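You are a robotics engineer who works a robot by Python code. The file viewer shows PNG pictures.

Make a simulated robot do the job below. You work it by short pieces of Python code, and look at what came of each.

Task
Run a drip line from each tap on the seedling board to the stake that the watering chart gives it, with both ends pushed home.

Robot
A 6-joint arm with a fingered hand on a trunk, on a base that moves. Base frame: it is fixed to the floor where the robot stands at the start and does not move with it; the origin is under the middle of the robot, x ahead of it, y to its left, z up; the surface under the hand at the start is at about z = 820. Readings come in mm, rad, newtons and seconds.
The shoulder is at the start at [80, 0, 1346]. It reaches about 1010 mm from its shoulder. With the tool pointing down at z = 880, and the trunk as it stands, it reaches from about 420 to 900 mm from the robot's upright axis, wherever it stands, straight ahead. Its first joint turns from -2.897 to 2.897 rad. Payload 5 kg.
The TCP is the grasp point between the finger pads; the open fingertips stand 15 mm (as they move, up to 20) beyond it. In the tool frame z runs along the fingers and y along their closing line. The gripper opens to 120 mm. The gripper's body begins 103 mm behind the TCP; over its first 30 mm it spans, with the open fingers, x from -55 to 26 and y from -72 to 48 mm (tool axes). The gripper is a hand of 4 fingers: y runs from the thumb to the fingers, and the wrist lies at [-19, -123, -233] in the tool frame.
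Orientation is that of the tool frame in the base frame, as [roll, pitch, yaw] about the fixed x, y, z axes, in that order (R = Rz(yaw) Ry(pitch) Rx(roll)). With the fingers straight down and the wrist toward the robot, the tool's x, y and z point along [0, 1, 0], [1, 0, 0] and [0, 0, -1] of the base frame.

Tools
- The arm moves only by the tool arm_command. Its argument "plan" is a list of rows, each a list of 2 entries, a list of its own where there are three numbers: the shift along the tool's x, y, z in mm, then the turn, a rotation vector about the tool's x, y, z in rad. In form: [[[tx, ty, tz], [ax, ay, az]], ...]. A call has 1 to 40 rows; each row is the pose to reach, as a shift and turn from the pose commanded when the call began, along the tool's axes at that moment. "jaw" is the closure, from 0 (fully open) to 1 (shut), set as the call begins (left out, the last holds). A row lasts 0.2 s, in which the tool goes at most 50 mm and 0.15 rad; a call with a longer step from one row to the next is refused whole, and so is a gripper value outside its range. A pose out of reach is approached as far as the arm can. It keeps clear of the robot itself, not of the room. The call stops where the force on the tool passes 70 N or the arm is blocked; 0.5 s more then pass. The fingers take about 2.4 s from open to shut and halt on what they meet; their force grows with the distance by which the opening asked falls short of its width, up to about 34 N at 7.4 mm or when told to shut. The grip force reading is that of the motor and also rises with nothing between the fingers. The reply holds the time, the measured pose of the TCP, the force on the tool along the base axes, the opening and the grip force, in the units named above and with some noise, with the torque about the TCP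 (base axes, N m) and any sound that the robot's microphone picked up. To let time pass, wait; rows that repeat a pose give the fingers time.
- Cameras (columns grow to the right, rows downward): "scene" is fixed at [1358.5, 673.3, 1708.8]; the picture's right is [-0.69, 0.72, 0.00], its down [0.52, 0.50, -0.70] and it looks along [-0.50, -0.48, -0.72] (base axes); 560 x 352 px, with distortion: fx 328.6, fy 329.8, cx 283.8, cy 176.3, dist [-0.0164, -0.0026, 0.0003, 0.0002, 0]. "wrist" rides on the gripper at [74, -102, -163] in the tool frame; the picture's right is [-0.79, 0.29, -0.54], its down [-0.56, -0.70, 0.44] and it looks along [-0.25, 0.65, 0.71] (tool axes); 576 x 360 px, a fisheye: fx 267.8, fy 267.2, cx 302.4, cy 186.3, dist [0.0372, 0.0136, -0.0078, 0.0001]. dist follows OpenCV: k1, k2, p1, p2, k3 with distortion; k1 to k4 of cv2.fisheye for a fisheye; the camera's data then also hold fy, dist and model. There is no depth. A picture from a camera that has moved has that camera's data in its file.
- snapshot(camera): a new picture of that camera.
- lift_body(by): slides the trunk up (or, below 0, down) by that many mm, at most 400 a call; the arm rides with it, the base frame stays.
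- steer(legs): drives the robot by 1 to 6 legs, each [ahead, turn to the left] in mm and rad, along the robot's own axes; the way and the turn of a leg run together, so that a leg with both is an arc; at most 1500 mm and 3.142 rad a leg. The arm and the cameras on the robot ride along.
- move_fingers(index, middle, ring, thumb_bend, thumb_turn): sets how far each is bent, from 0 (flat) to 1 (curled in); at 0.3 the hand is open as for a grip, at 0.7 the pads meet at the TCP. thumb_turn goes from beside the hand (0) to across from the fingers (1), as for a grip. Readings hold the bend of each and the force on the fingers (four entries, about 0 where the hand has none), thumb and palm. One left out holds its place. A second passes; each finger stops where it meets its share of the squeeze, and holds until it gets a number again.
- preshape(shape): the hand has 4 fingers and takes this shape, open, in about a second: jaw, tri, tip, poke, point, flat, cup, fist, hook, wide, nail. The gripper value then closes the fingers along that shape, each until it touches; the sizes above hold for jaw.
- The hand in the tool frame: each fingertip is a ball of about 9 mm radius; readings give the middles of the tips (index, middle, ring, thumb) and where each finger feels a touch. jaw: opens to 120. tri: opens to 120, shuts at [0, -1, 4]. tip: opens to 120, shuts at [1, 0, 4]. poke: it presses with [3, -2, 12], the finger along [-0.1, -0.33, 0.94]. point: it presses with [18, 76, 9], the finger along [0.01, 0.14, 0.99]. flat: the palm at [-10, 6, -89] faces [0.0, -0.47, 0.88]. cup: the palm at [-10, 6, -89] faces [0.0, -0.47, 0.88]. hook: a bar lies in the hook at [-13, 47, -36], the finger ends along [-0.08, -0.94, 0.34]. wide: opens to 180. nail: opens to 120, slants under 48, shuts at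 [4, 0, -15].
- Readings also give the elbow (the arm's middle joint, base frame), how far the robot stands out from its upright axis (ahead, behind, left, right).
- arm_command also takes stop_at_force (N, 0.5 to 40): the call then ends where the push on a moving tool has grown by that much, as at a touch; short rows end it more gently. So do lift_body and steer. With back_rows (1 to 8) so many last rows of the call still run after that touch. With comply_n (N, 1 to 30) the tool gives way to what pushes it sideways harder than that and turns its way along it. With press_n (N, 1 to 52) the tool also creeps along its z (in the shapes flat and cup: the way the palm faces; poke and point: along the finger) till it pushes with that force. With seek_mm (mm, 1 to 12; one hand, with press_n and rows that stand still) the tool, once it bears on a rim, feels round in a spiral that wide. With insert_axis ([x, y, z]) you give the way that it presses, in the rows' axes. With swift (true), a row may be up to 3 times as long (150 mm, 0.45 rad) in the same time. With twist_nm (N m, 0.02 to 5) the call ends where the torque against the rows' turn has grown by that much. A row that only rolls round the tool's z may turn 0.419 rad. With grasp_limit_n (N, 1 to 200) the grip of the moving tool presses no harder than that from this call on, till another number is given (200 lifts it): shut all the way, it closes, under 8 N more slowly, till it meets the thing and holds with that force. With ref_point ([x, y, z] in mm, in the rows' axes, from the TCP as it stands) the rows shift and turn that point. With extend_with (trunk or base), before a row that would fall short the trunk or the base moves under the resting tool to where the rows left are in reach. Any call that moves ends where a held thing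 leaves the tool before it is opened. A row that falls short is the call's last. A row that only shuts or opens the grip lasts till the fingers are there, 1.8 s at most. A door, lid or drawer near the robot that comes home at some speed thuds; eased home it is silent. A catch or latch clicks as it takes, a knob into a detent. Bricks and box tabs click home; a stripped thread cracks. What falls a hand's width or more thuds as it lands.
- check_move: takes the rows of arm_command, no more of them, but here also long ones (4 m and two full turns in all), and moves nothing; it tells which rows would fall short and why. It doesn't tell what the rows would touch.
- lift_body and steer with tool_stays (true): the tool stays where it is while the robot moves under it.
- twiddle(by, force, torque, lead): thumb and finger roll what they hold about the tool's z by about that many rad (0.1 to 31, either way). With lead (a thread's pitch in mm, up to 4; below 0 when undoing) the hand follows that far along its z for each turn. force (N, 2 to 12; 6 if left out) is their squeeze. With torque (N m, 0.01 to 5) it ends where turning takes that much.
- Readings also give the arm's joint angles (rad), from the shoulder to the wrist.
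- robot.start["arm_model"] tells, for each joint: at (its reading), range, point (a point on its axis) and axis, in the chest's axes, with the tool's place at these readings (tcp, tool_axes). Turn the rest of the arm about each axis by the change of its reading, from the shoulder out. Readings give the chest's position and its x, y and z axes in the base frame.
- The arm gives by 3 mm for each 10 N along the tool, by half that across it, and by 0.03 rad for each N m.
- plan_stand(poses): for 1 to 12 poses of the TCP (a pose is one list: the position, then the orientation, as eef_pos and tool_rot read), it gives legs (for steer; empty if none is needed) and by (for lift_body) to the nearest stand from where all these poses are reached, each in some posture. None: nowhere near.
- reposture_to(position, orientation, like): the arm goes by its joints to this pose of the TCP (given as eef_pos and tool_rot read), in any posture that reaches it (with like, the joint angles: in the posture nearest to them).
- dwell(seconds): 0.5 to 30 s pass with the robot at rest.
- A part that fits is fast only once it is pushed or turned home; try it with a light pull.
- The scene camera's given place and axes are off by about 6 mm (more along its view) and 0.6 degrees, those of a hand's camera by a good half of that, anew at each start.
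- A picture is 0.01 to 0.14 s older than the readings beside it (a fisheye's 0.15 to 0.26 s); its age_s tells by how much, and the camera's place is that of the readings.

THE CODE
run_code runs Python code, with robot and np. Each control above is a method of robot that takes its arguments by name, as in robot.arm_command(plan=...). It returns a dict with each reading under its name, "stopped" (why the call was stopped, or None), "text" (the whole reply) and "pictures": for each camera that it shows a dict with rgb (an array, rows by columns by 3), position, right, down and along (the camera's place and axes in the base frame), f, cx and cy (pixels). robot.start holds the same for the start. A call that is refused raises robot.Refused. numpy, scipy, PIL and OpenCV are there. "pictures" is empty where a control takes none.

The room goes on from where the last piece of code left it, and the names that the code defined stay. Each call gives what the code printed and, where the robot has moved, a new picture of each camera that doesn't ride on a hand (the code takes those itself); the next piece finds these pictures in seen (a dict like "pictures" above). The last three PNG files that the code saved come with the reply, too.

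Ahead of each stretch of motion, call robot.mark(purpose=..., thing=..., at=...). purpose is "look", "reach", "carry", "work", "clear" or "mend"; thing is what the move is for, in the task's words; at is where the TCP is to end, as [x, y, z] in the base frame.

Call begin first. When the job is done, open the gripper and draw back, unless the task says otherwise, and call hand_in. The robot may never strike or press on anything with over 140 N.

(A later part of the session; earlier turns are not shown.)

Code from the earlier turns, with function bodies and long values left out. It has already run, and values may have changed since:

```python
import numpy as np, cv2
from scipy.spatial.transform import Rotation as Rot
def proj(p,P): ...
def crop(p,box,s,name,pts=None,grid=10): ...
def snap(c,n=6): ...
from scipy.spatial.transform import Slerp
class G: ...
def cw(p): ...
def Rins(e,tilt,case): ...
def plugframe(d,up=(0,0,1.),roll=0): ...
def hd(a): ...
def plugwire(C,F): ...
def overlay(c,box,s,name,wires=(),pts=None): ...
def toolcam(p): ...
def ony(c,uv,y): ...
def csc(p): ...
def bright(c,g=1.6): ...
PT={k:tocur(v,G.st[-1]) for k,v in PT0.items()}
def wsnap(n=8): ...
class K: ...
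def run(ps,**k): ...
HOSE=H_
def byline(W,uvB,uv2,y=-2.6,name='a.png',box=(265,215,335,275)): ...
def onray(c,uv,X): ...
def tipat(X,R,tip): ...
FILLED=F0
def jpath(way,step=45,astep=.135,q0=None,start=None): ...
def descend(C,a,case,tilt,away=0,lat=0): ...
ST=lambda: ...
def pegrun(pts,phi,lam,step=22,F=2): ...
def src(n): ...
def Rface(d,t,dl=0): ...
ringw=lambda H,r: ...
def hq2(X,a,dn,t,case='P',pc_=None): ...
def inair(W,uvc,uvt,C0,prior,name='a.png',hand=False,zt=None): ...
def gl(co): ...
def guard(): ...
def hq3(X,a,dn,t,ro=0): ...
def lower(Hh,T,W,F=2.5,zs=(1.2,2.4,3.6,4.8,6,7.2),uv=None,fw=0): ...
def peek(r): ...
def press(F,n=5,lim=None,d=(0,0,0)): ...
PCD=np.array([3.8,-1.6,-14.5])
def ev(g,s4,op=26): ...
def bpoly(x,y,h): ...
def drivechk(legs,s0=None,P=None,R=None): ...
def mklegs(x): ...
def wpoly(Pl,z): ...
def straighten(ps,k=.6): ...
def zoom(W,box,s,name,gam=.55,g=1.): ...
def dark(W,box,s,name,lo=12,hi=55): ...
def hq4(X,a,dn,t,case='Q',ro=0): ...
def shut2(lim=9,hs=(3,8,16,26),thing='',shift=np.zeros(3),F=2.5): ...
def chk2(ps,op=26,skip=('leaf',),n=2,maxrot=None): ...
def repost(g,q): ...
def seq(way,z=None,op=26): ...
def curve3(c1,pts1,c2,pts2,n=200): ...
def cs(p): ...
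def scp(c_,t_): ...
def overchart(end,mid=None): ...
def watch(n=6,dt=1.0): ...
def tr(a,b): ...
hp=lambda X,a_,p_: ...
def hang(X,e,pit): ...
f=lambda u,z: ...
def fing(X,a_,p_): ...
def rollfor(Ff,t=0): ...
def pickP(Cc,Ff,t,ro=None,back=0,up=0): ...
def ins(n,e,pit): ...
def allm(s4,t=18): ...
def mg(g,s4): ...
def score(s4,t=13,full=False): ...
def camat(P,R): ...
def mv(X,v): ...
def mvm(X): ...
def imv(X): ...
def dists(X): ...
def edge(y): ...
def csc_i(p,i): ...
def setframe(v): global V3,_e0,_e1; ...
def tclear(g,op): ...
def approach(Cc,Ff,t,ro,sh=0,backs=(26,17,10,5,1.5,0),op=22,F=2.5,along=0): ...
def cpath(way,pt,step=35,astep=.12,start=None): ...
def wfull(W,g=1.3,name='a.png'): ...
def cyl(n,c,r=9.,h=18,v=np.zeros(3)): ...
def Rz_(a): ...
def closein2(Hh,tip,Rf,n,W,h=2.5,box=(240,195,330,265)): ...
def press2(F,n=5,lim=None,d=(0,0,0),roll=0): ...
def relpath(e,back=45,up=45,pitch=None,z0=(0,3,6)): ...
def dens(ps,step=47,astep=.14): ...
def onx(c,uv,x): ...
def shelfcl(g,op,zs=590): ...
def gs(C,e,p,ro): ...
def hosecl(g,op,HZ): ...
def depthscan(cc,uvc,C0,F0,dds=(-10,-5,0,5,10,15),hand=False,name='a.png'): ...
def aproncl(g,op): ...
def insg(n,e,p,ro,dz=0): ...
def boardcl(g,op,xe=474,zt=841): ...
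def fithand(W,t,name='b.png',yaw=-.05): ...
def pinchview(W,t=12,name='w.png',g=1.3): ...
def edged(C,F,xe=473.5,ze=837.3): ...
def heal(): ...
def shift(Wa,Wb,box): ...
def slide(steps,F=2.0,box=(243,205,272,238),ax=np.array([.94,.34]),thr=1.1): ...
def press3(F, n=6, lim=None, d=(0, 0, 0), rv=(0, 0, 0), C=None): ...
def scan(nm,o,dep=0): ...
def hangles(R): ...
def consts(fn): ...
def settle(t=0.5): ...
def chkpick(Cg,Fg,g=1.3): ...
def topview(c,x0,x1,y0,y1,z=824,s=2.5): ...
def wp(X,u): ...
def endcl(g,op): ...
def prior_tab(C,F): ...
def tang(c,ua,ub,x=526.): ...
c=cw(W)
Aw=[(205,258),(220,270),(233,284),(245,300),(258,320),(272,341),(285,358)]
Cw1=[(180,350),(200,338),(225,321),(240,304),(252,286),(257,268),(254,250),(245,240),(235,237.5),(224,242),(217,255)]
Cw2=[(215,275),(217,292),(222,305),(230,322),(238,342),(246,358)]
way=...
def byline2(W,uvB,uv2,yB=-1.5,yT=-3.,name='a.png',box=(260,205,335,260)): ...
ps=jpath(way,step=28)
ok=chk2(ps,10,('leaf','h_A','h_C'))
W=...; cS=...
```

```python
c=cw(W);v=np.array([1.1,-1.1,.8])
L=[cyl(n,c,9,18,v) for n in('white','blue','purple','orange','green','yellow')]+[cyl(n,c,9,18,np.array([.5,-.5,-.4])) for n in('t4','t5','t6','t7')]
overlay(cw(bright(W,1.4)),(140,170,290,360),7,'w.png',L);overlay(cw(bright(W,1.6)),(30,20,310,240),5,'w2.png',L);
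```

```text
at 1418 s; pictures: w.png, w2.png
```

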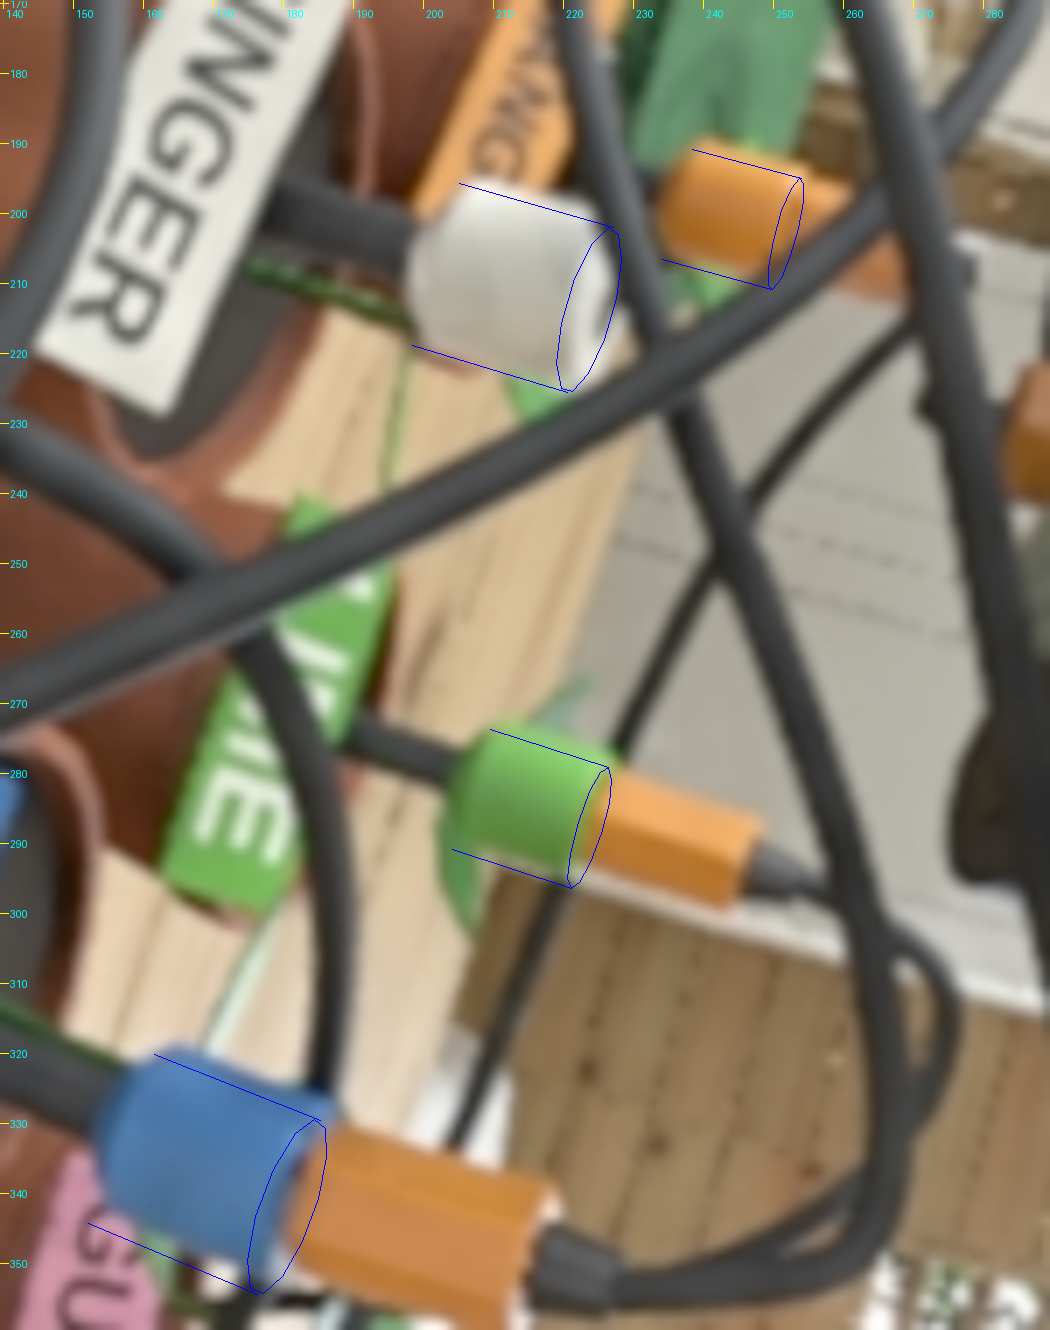

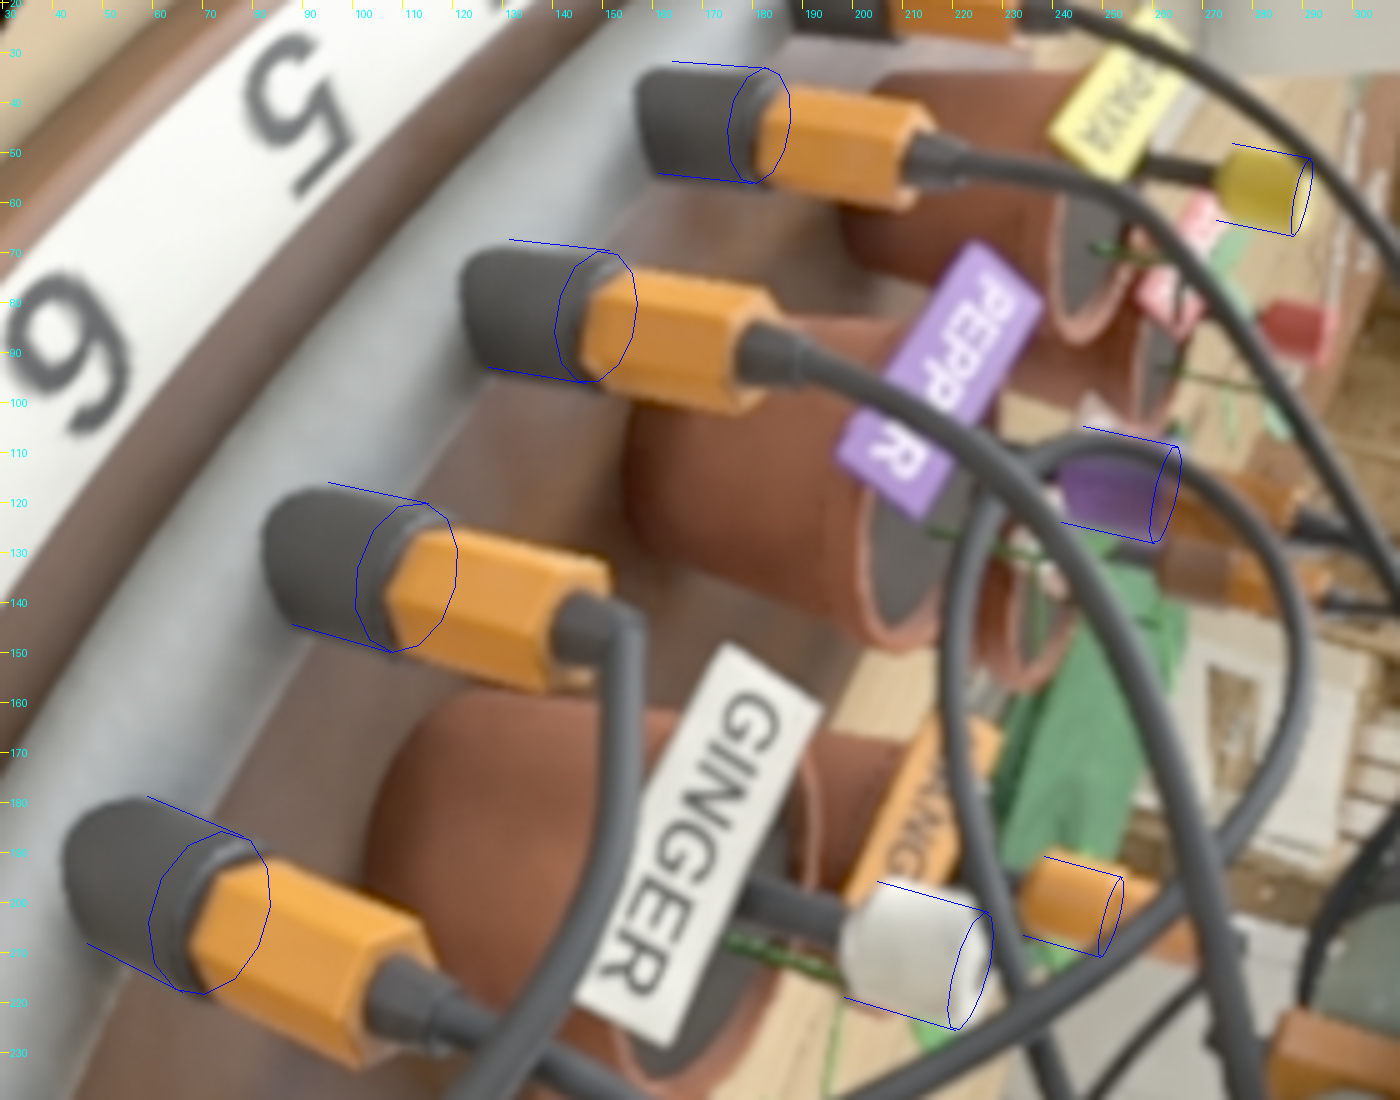

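```python
H0=PT['white']+v;vd=H0-np.array(c['position']);vd/=np.linalg.norm(vd);Hh=onray(c,(226,214.3),H0+1.5*vd);print(Hh,vd)
Rf=Rins(-12,23,'P')@Rz_(4.5);print((Rf@K.d).round(3))
off=G.cP-W['P'];X0=G.cP+G.cR@K.tip;X1=Hh+[0,0,3]+off*.6;sl=Slerp([0,1],Rot.from_matrix([G.cR,Rf]))
ps=[tipat(X0+(X1-X0)*[min(1,1.5*u),min(1,1.5*u),u],sl(u).as_matrix(),K.tip) for u in (.2,.45,.7,.9,1,1,1)]
ok=chk2(ps,10,('leaf','white','h_A','h_C'))
if ok:
    robot.mark(purpose='work',thing='plug into the white stake',at=(ps[-1][0]-[0,0,12]).round().tolist())
    r=run(ps,stop_at_force=4);W=wsnap(12);K.W=W;crop(bright(W,1.4),(240,195,330,265),11,'w.png');wfull(W);print(proj(cw(W),Hh),proj(toolcam(W),K.tip))
```

```text
[ 595.86 -314.41  945.68] [ 0.92  0.28 -0.27]
[-0.01  0.   -1.  ]
turn 0.04 net 0.04 way 31 q7 -2.51..-2.41
rows 7 marg 0.49 maxdq 0.03 [(25.1, 'h_D', 'hand', 4), (28.3, 'purple', 'hand', 4)] ok
t 1420.0 P [609.1, -316.7, 967.6] F [-0.3, -0.7, 0.9] w 6.6 ff 12.3 12.3 ['mean force: [-0.44, -0.67, 0.95]', 'touch: [[5.5, 5.4, -16.2], -, -, [3.1, -8.9, -15.3]]'] 
[266.67 226.59] [270.92 226.99]
at 1420 s; pictures: scene, w.png, a.png
```

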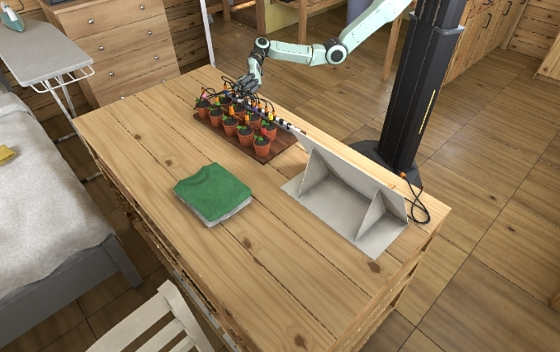

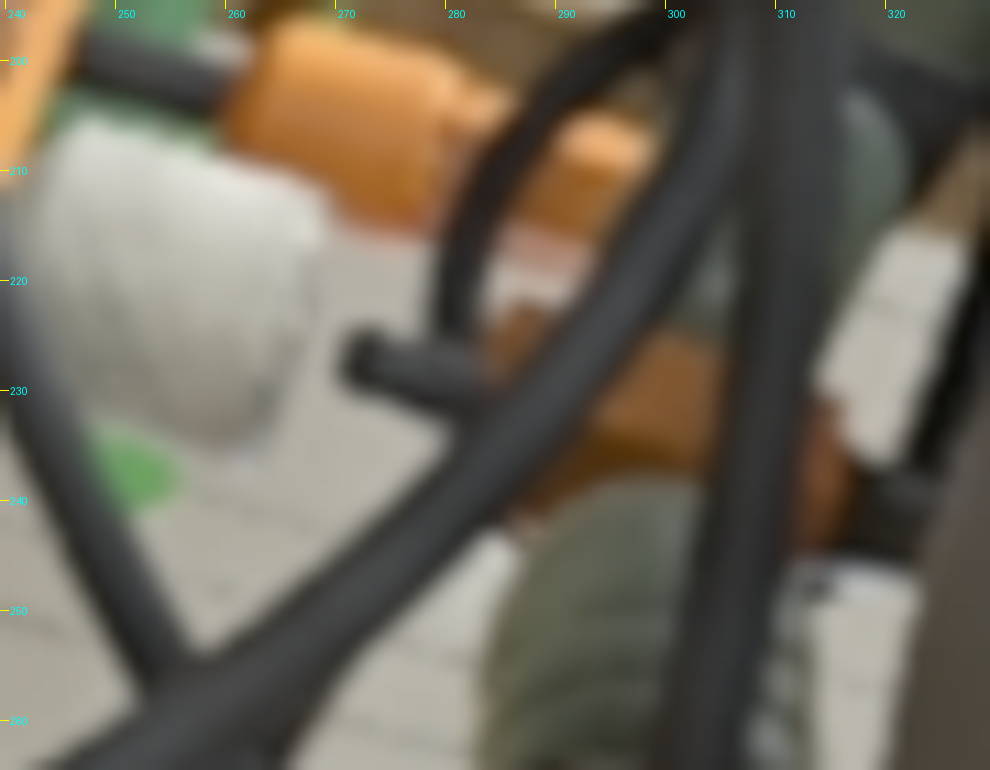

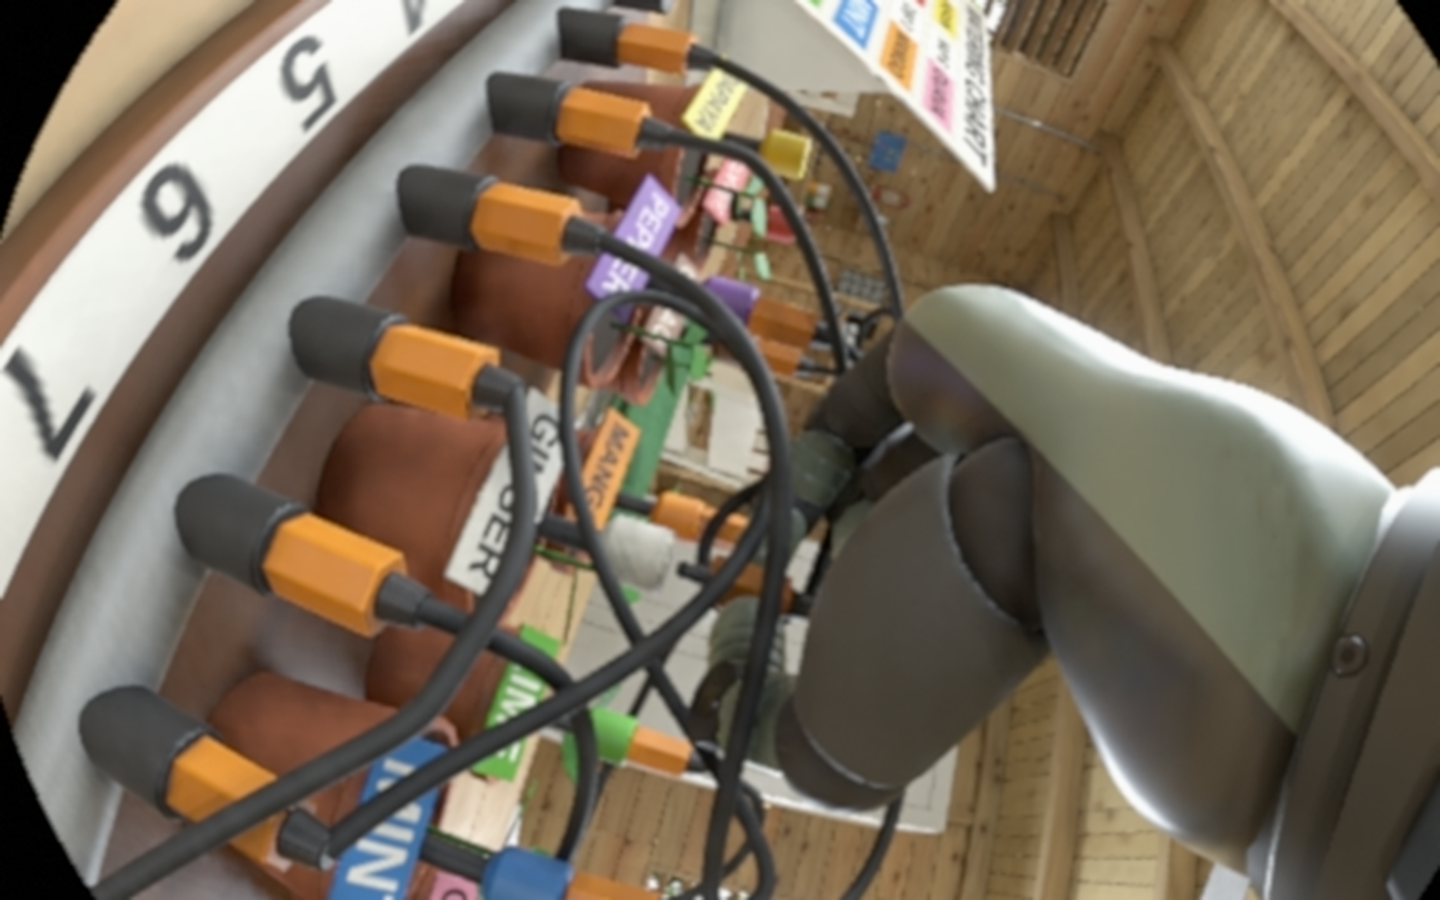

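```python
c=cw(W);H1=onray(c,(266,224.3),Hh);T=onray(c,(270.5,226.8),W['P']+W['R']@K.tip);print(H1,T)
vv=H1-np.array(c['position']);vv[2]=0;vv/=np.linalg.norm(vv)
W=lower(H1,T,W,F=2.5,zs=(0.5,1.7,2.9,4.1,5.3,6.5,7.7,8.9),fw=float((H1-T)@vv))
```

```text
[ 595.37 -313.08  944.77] [ 594.61 -314.14  948.4 ]
lat 0.8 fwd 1.0
t 1421.8 P [608.9, -313.3, 965.1] F [0.1, 0.2, 1.5] w 6.6 ff 12.5 12.5 ['touch: [[4.7, 4.7, -16.3], -, -, [2.2, -9.0, -16.3]]'] stopped in row 6: the force on the tool changed by as much as was aske
depth 0.1 [[4.7, 4.7, -16.3], None, None, [2.2, -9.0, -16.3]]
at 1422 s; pictures: scene, w.png
```

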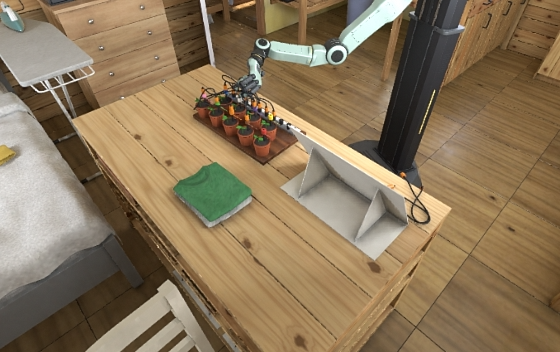

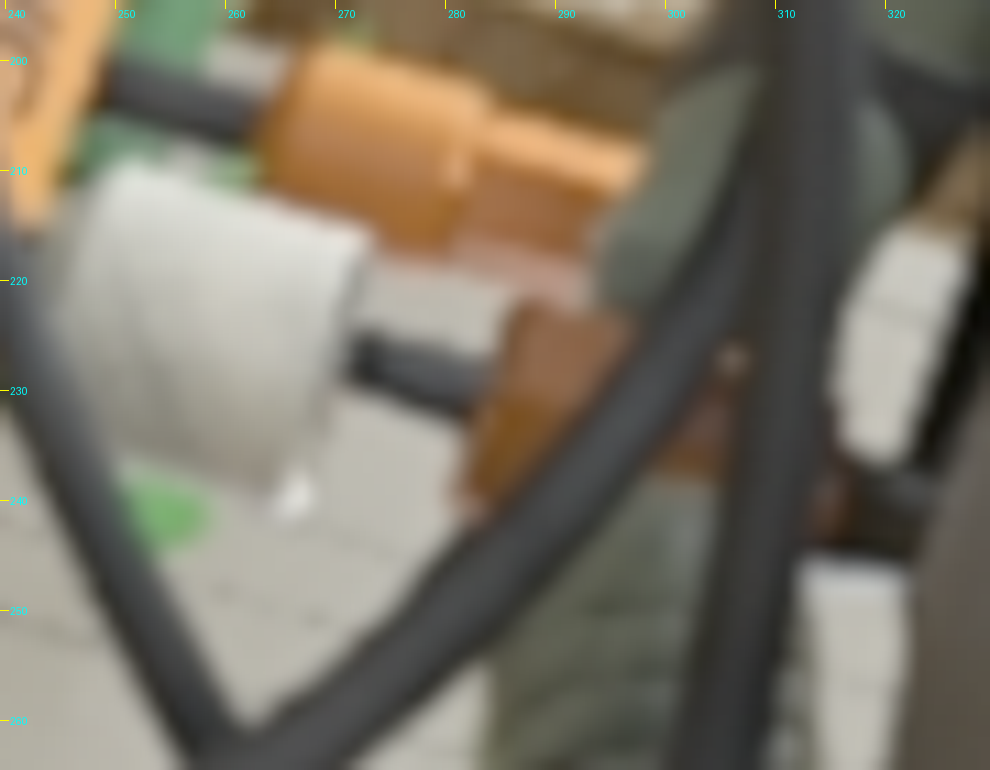

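```python
W=press2(2,7,None,d=-K.lat*1.5)
```

```text
t 1423.3 P [609.6, -315.1, 964.6] F [0.6, 0.3, 2.0] w 6.5 ff 12.8 12.3 ['mean force: [-0.07, 0.64, 1.37]', 'touch: [[4.5, 5.5, -16.2], -, -, [1.8, -9.1, -15.8]]'] 
depth 1.2 [[4.5, 5.5, -16.2], None, None, [1.8, -9.1, -15.8]]
at 1423 s; pictures: scene, w.png
```

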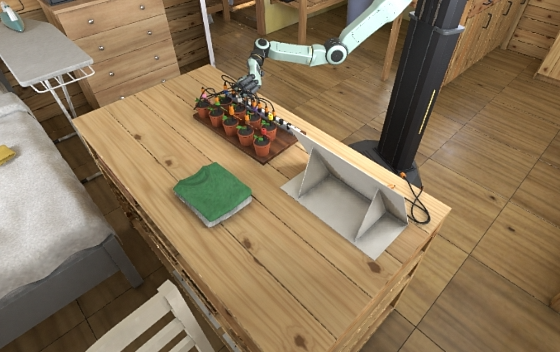

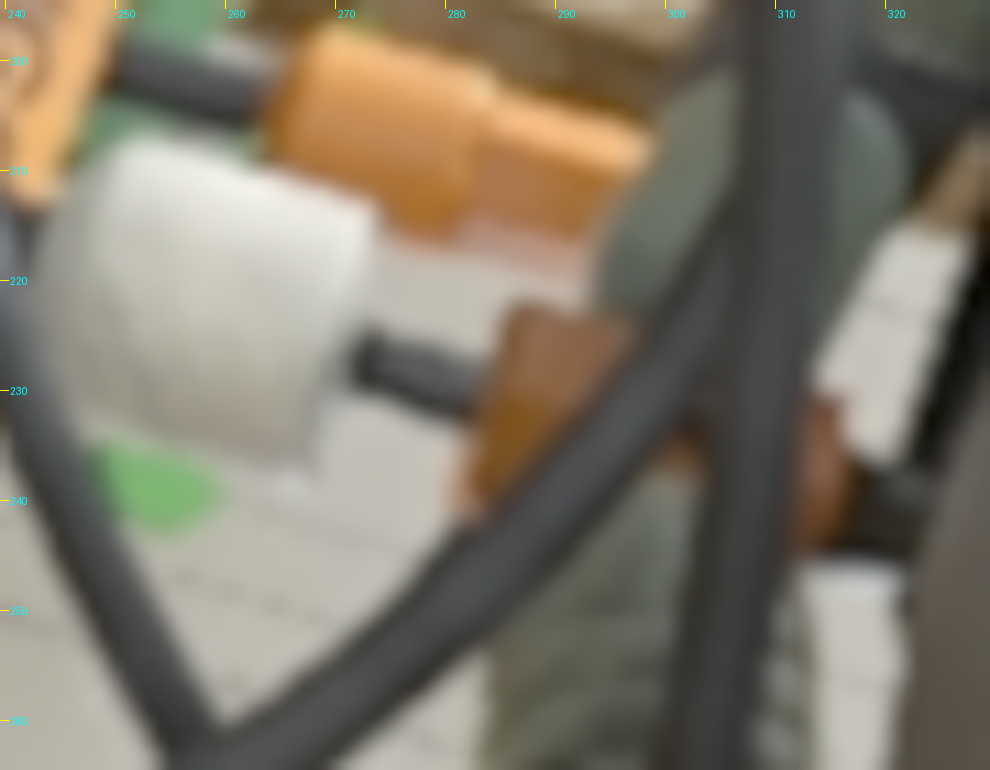

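```python
W=press2(2.2,7,None,d=K.lat*.5+K.v*1.5)
```

```text
t 1424.9 P [612.1, -314.8, 963.8] F [0.6, 0.1, 2.7] w 6.5 ff 12.7 12.6 ['mean force: [0.66, 0.08, 1.54]', 'touch: [[4.4, 5.4, -16.2], -, -, [2.3, -8.7, -16.1]]'] 
depth 1.4 [[4.4, 5.4, -16.2], None, None, [2.3, -8.7, -16.1]]
at 1425 s; pictures: scene, w.png
```

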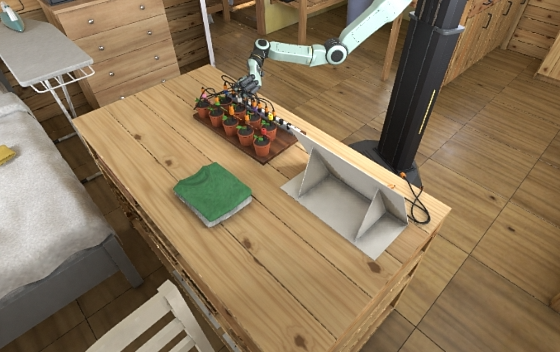

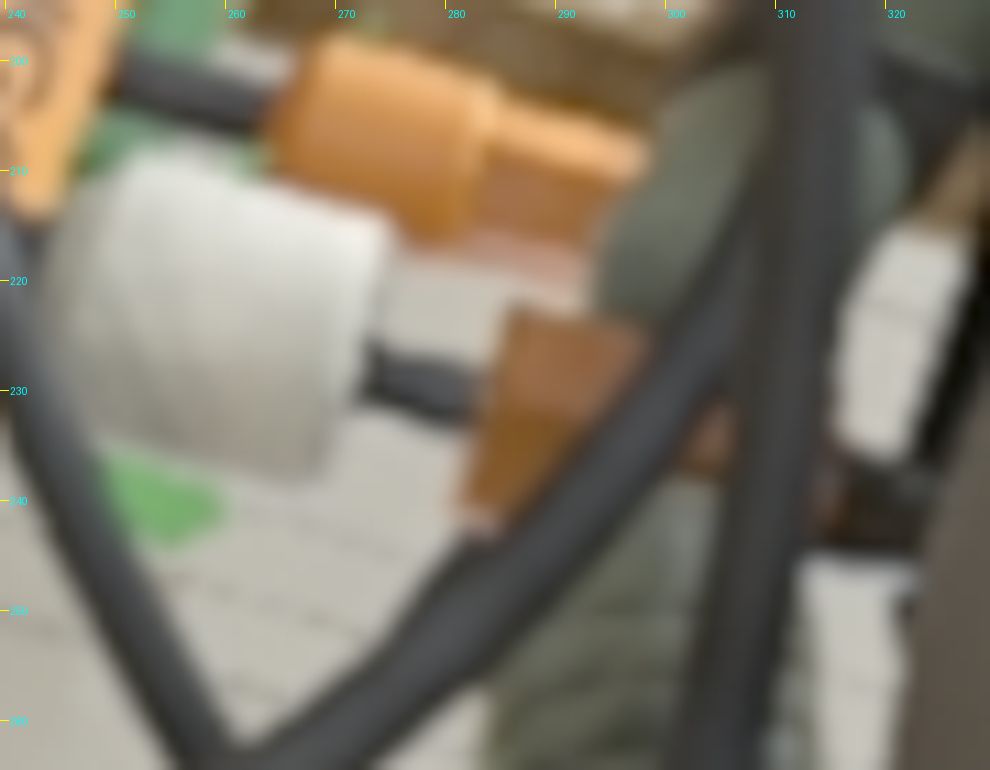

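```python
W=press2(3.5,7,None,d=K.lat*.5+K.v*1.4)
```

```text
t 1426.5 P [612.5, -314.5, 963.4] F [0.3, 0.3, 1.8] w 6.5 ff 12.5 13.0 ['mean force: [0.22, -0.48, 2.86]', 'touch: [[4.8, 5.2, -16.1], -, -, [1.9, -8.6, -16.2]]'] 
depth 2.3 [[4.8, 5.2, -16.1], None, None, [1.9, -8.6, -16.2]]
at 1427 s; pictures: scene, w.png
```

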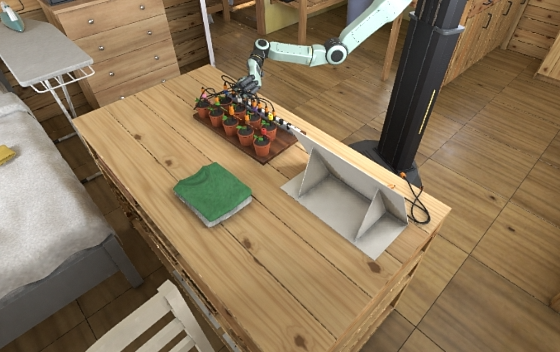

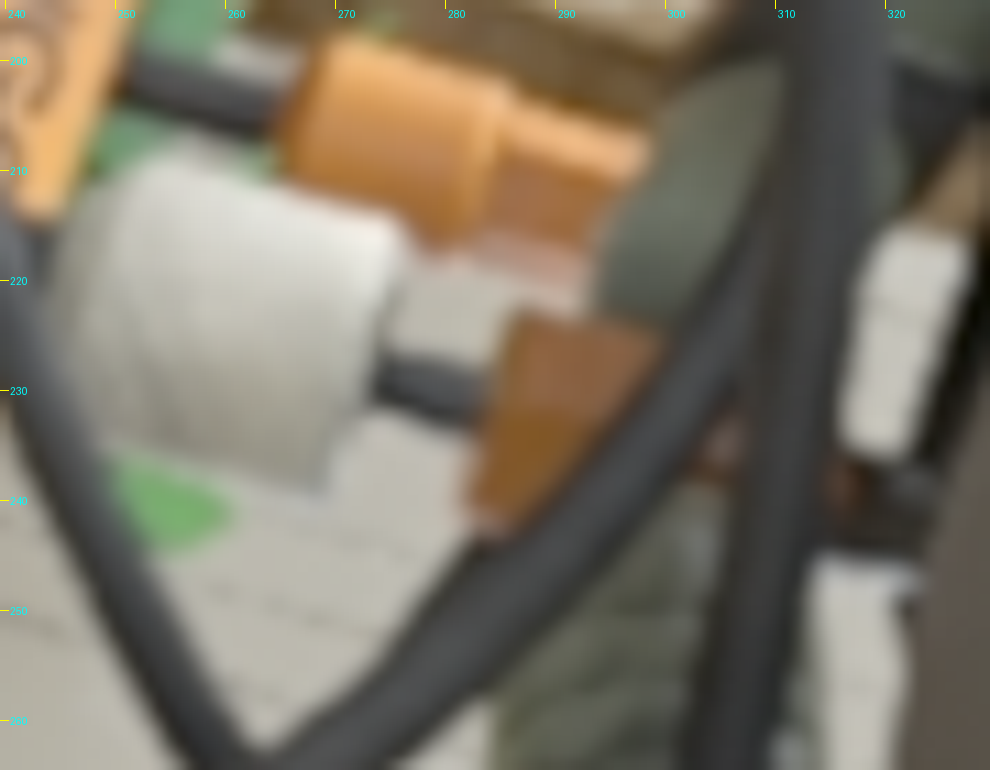

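```python
r=run([(G.cP.copy(),G.cR.copy())]*2,jaw=1.0,grasp_limit_n=19)
W=press2(9,7,None,d=K.v*.5,roll=1.5)
```

```text
t 1427.4 P [612.0, -311.7, 963.4] F [1.0, 1.5, 3.9] w 6.3 ff 16.5 14.9 ['mean force: [0.65, 0.31, 2.85]', 'touch: [[7.7, 5.8, -15.3], -, -, [3.7, -8.4, -15.6]]'] 
t 1429.0 P [613.3, -312.2, 961.5] F [1.1, 3.0, 7.7] w 5.7 ff 16.9 15.7 ['mean force: [1.19, 3.0, 8.35]', 'touch: [[6.3, 4.3, -16.4], -, -, [2.4, -8.1, -17.0]]'] 
depth 4.3 [[6.3, 4.3, -16.4], None, None, [2.4, -8.1, -17.0]]
at 1429 s; pictures: scene, w.png
```

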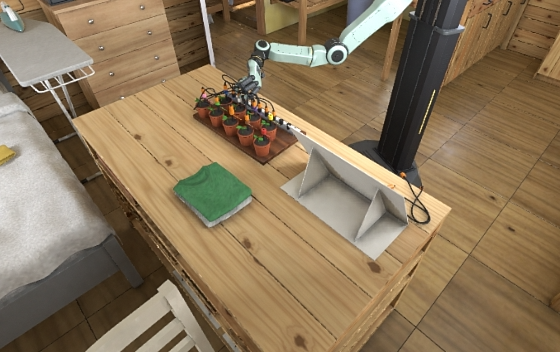

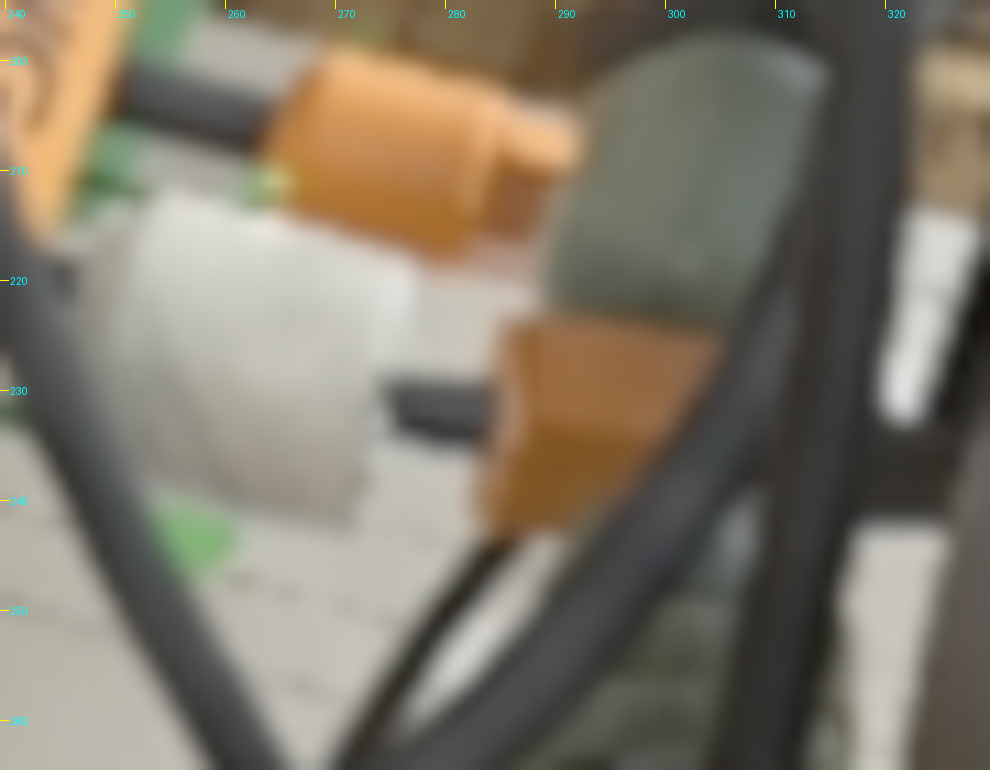

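```python
ty=hd(78);tz=hd(-12);ax=np.cross([0,0,1.],tz)
W=press3(8,8,16,d=-ty*.5,rv=tz*7);print(G.r['fingertips'],hangles(G.R))
```

```text
t 1430.8 P [612.2, -314.0, 959.1] F [-0.9, -0.2, 7.2] w 5.7 ff 17.3 18.3 ['mean force: [-1.17, -0.49, 6.9]', 'touch: [[4.1, 5.2, -15.7], -, -, [0.2, -7.8, -17.2]]'] 
depth 5.8 [[4.1, 5.2, -15.7], None, None, [0.2, -7.8, -17.2]]
[[5.0, 11.0, -15.2], [-10.1, -1.4, -68.4], [-32.5, -4.9, -77.5], [-1.1, -13.7, -17.4]] (np.float64(-9.0), np.float64(22.8), np.float64(13.6))
at 1431 s; pictures: scene, w.png
```

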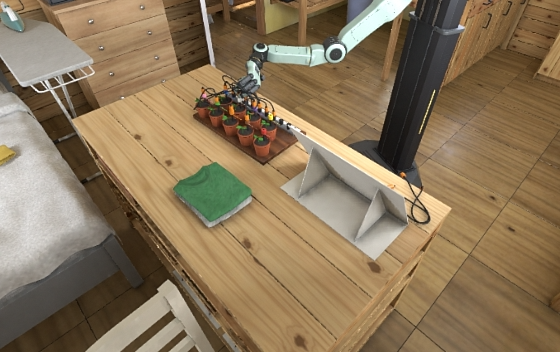

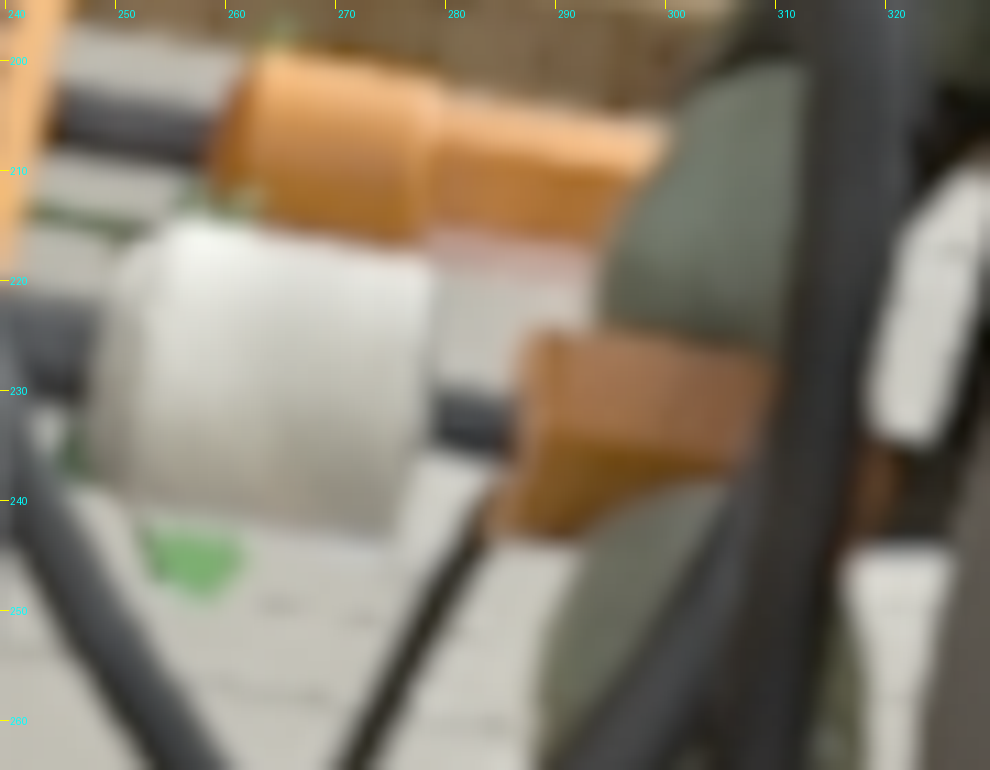

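```python
W=press3(16,8,None,d=-K.v*1.2,rv=-ax*2)
```

```text
t 1432.6 P [611.5, -314.8, 956.8] F [-1.4, 0.1, 14.4] w 6.4 ff 17.0 17.8 ['mean force: [-0.72, 0.29, 15.03]', 'touch: [[4.3, 4.7, -16.7], -, -, [-0.3, -8.2, -17.1]]'] 
depth 8.4 [[4.3, 4.7, -16.7], None, None, [-0.3, -8.2, -17.1]]
at 1433 s; pictures: scene, w.png
```

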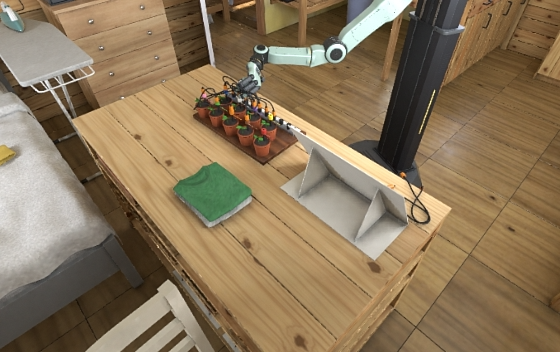

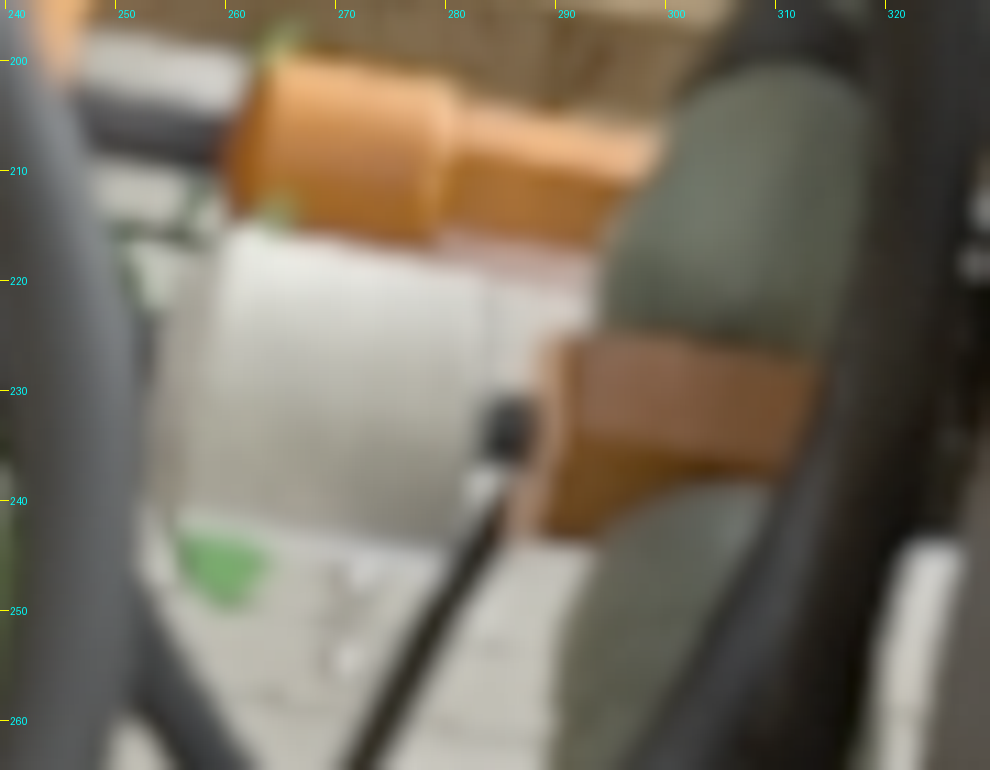

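```python
W=press3(20,7,None,d=-K.v*.6,rv=-ax*1.5)
```

```text
t 1434.3 P [610.1, -316.5, 951.1] F [-1.5, 1.9, 16.6] w 6.3 ff 15.8 15.7 ['mean force: [-1.25, -0.24, 17.65]', 'touch: [[3.2, 5.8, -16.3], -, -, [-1.0, -7.1, -17.7]]', 'heard: snap'] 
depth 14.3 [[3.2, 5.8, -16.3], None, None, [-1.0, -7.1, -17.7]]
at 1434 s; pictures: scene, w.png
```

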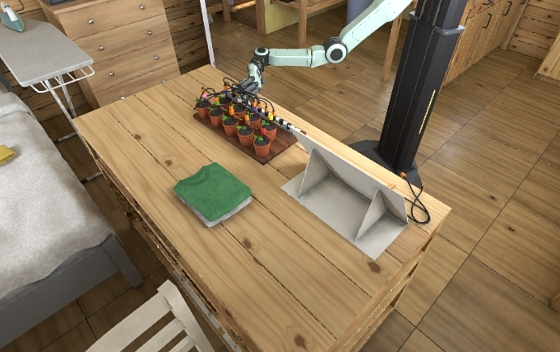

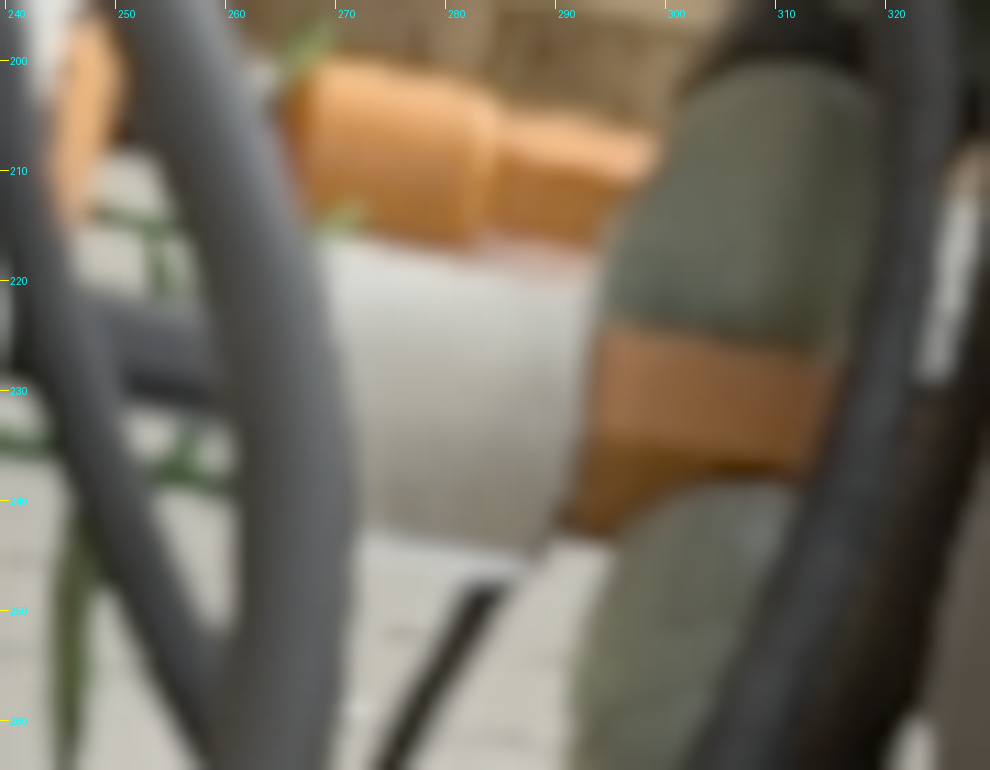

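```python
FILLED.add('white')
P=G.P.copy();R=G.cR.copy();c0=P+R@PCD;R2=Rins(-15,27,'P')@Rz_(4);sl=Slerp([0,1],Rot.from_matrix([R,R2]))
ps=[(P+[0,0,z],R) for z in (1,4)]
for b,z,u in ((6,8,0),(18,14,.15),(35,24,.4),(60,36,.7),(90,48,1),(120,58,1),(145,66,1)):
    Ri=sl(u).as_matrix();ps.append((c0-hd(-10)*b+[0,0,z]-Ri@PCD,Ri))
ps=dens(ps);ok=chk2(ps,26,('leaf','white','h_A','h_C','h_D'))
if ok:
    robot.mark(purpose='clear',thing='drip line tap 3 to white',at=ps[-1][0].round().tolist())
    r=run(ps[:2],jaw=1-26/120)
    r=run(ps[2:]+[ps[-1]],stop_at_force=5)
    W=wsnap(12);K.W=W;S=snap('scene',20);cS=csc(S);crop(S,(190,35,305,140),10,'s1.png');wfull(W)
```

```text
turn 0.21 net 0.21 way 167 q7 -2.65..-2.13
rows 9 marg 0.35 maxdq 0.16 [(19.9, 'purple', 'hand', 0), (30.9, 'labels', 'hand', 0)] ok
t 1435.1 P [611.2, -314.0, 952.3] F [-3.6, -0.8, 1.4] w 27.1 ff 0.1 0.0 ['touch: [-, [-15.0, 2.3, -27.5], -, -]'] 
t 1441.9 P [468.8, -290.9, 1012.5] F [-0.5, 0.0, 0.4] w 25.8 ff 0.0 0.0 []
at 1442 s; pictures: scene, s1.png, a.png
```

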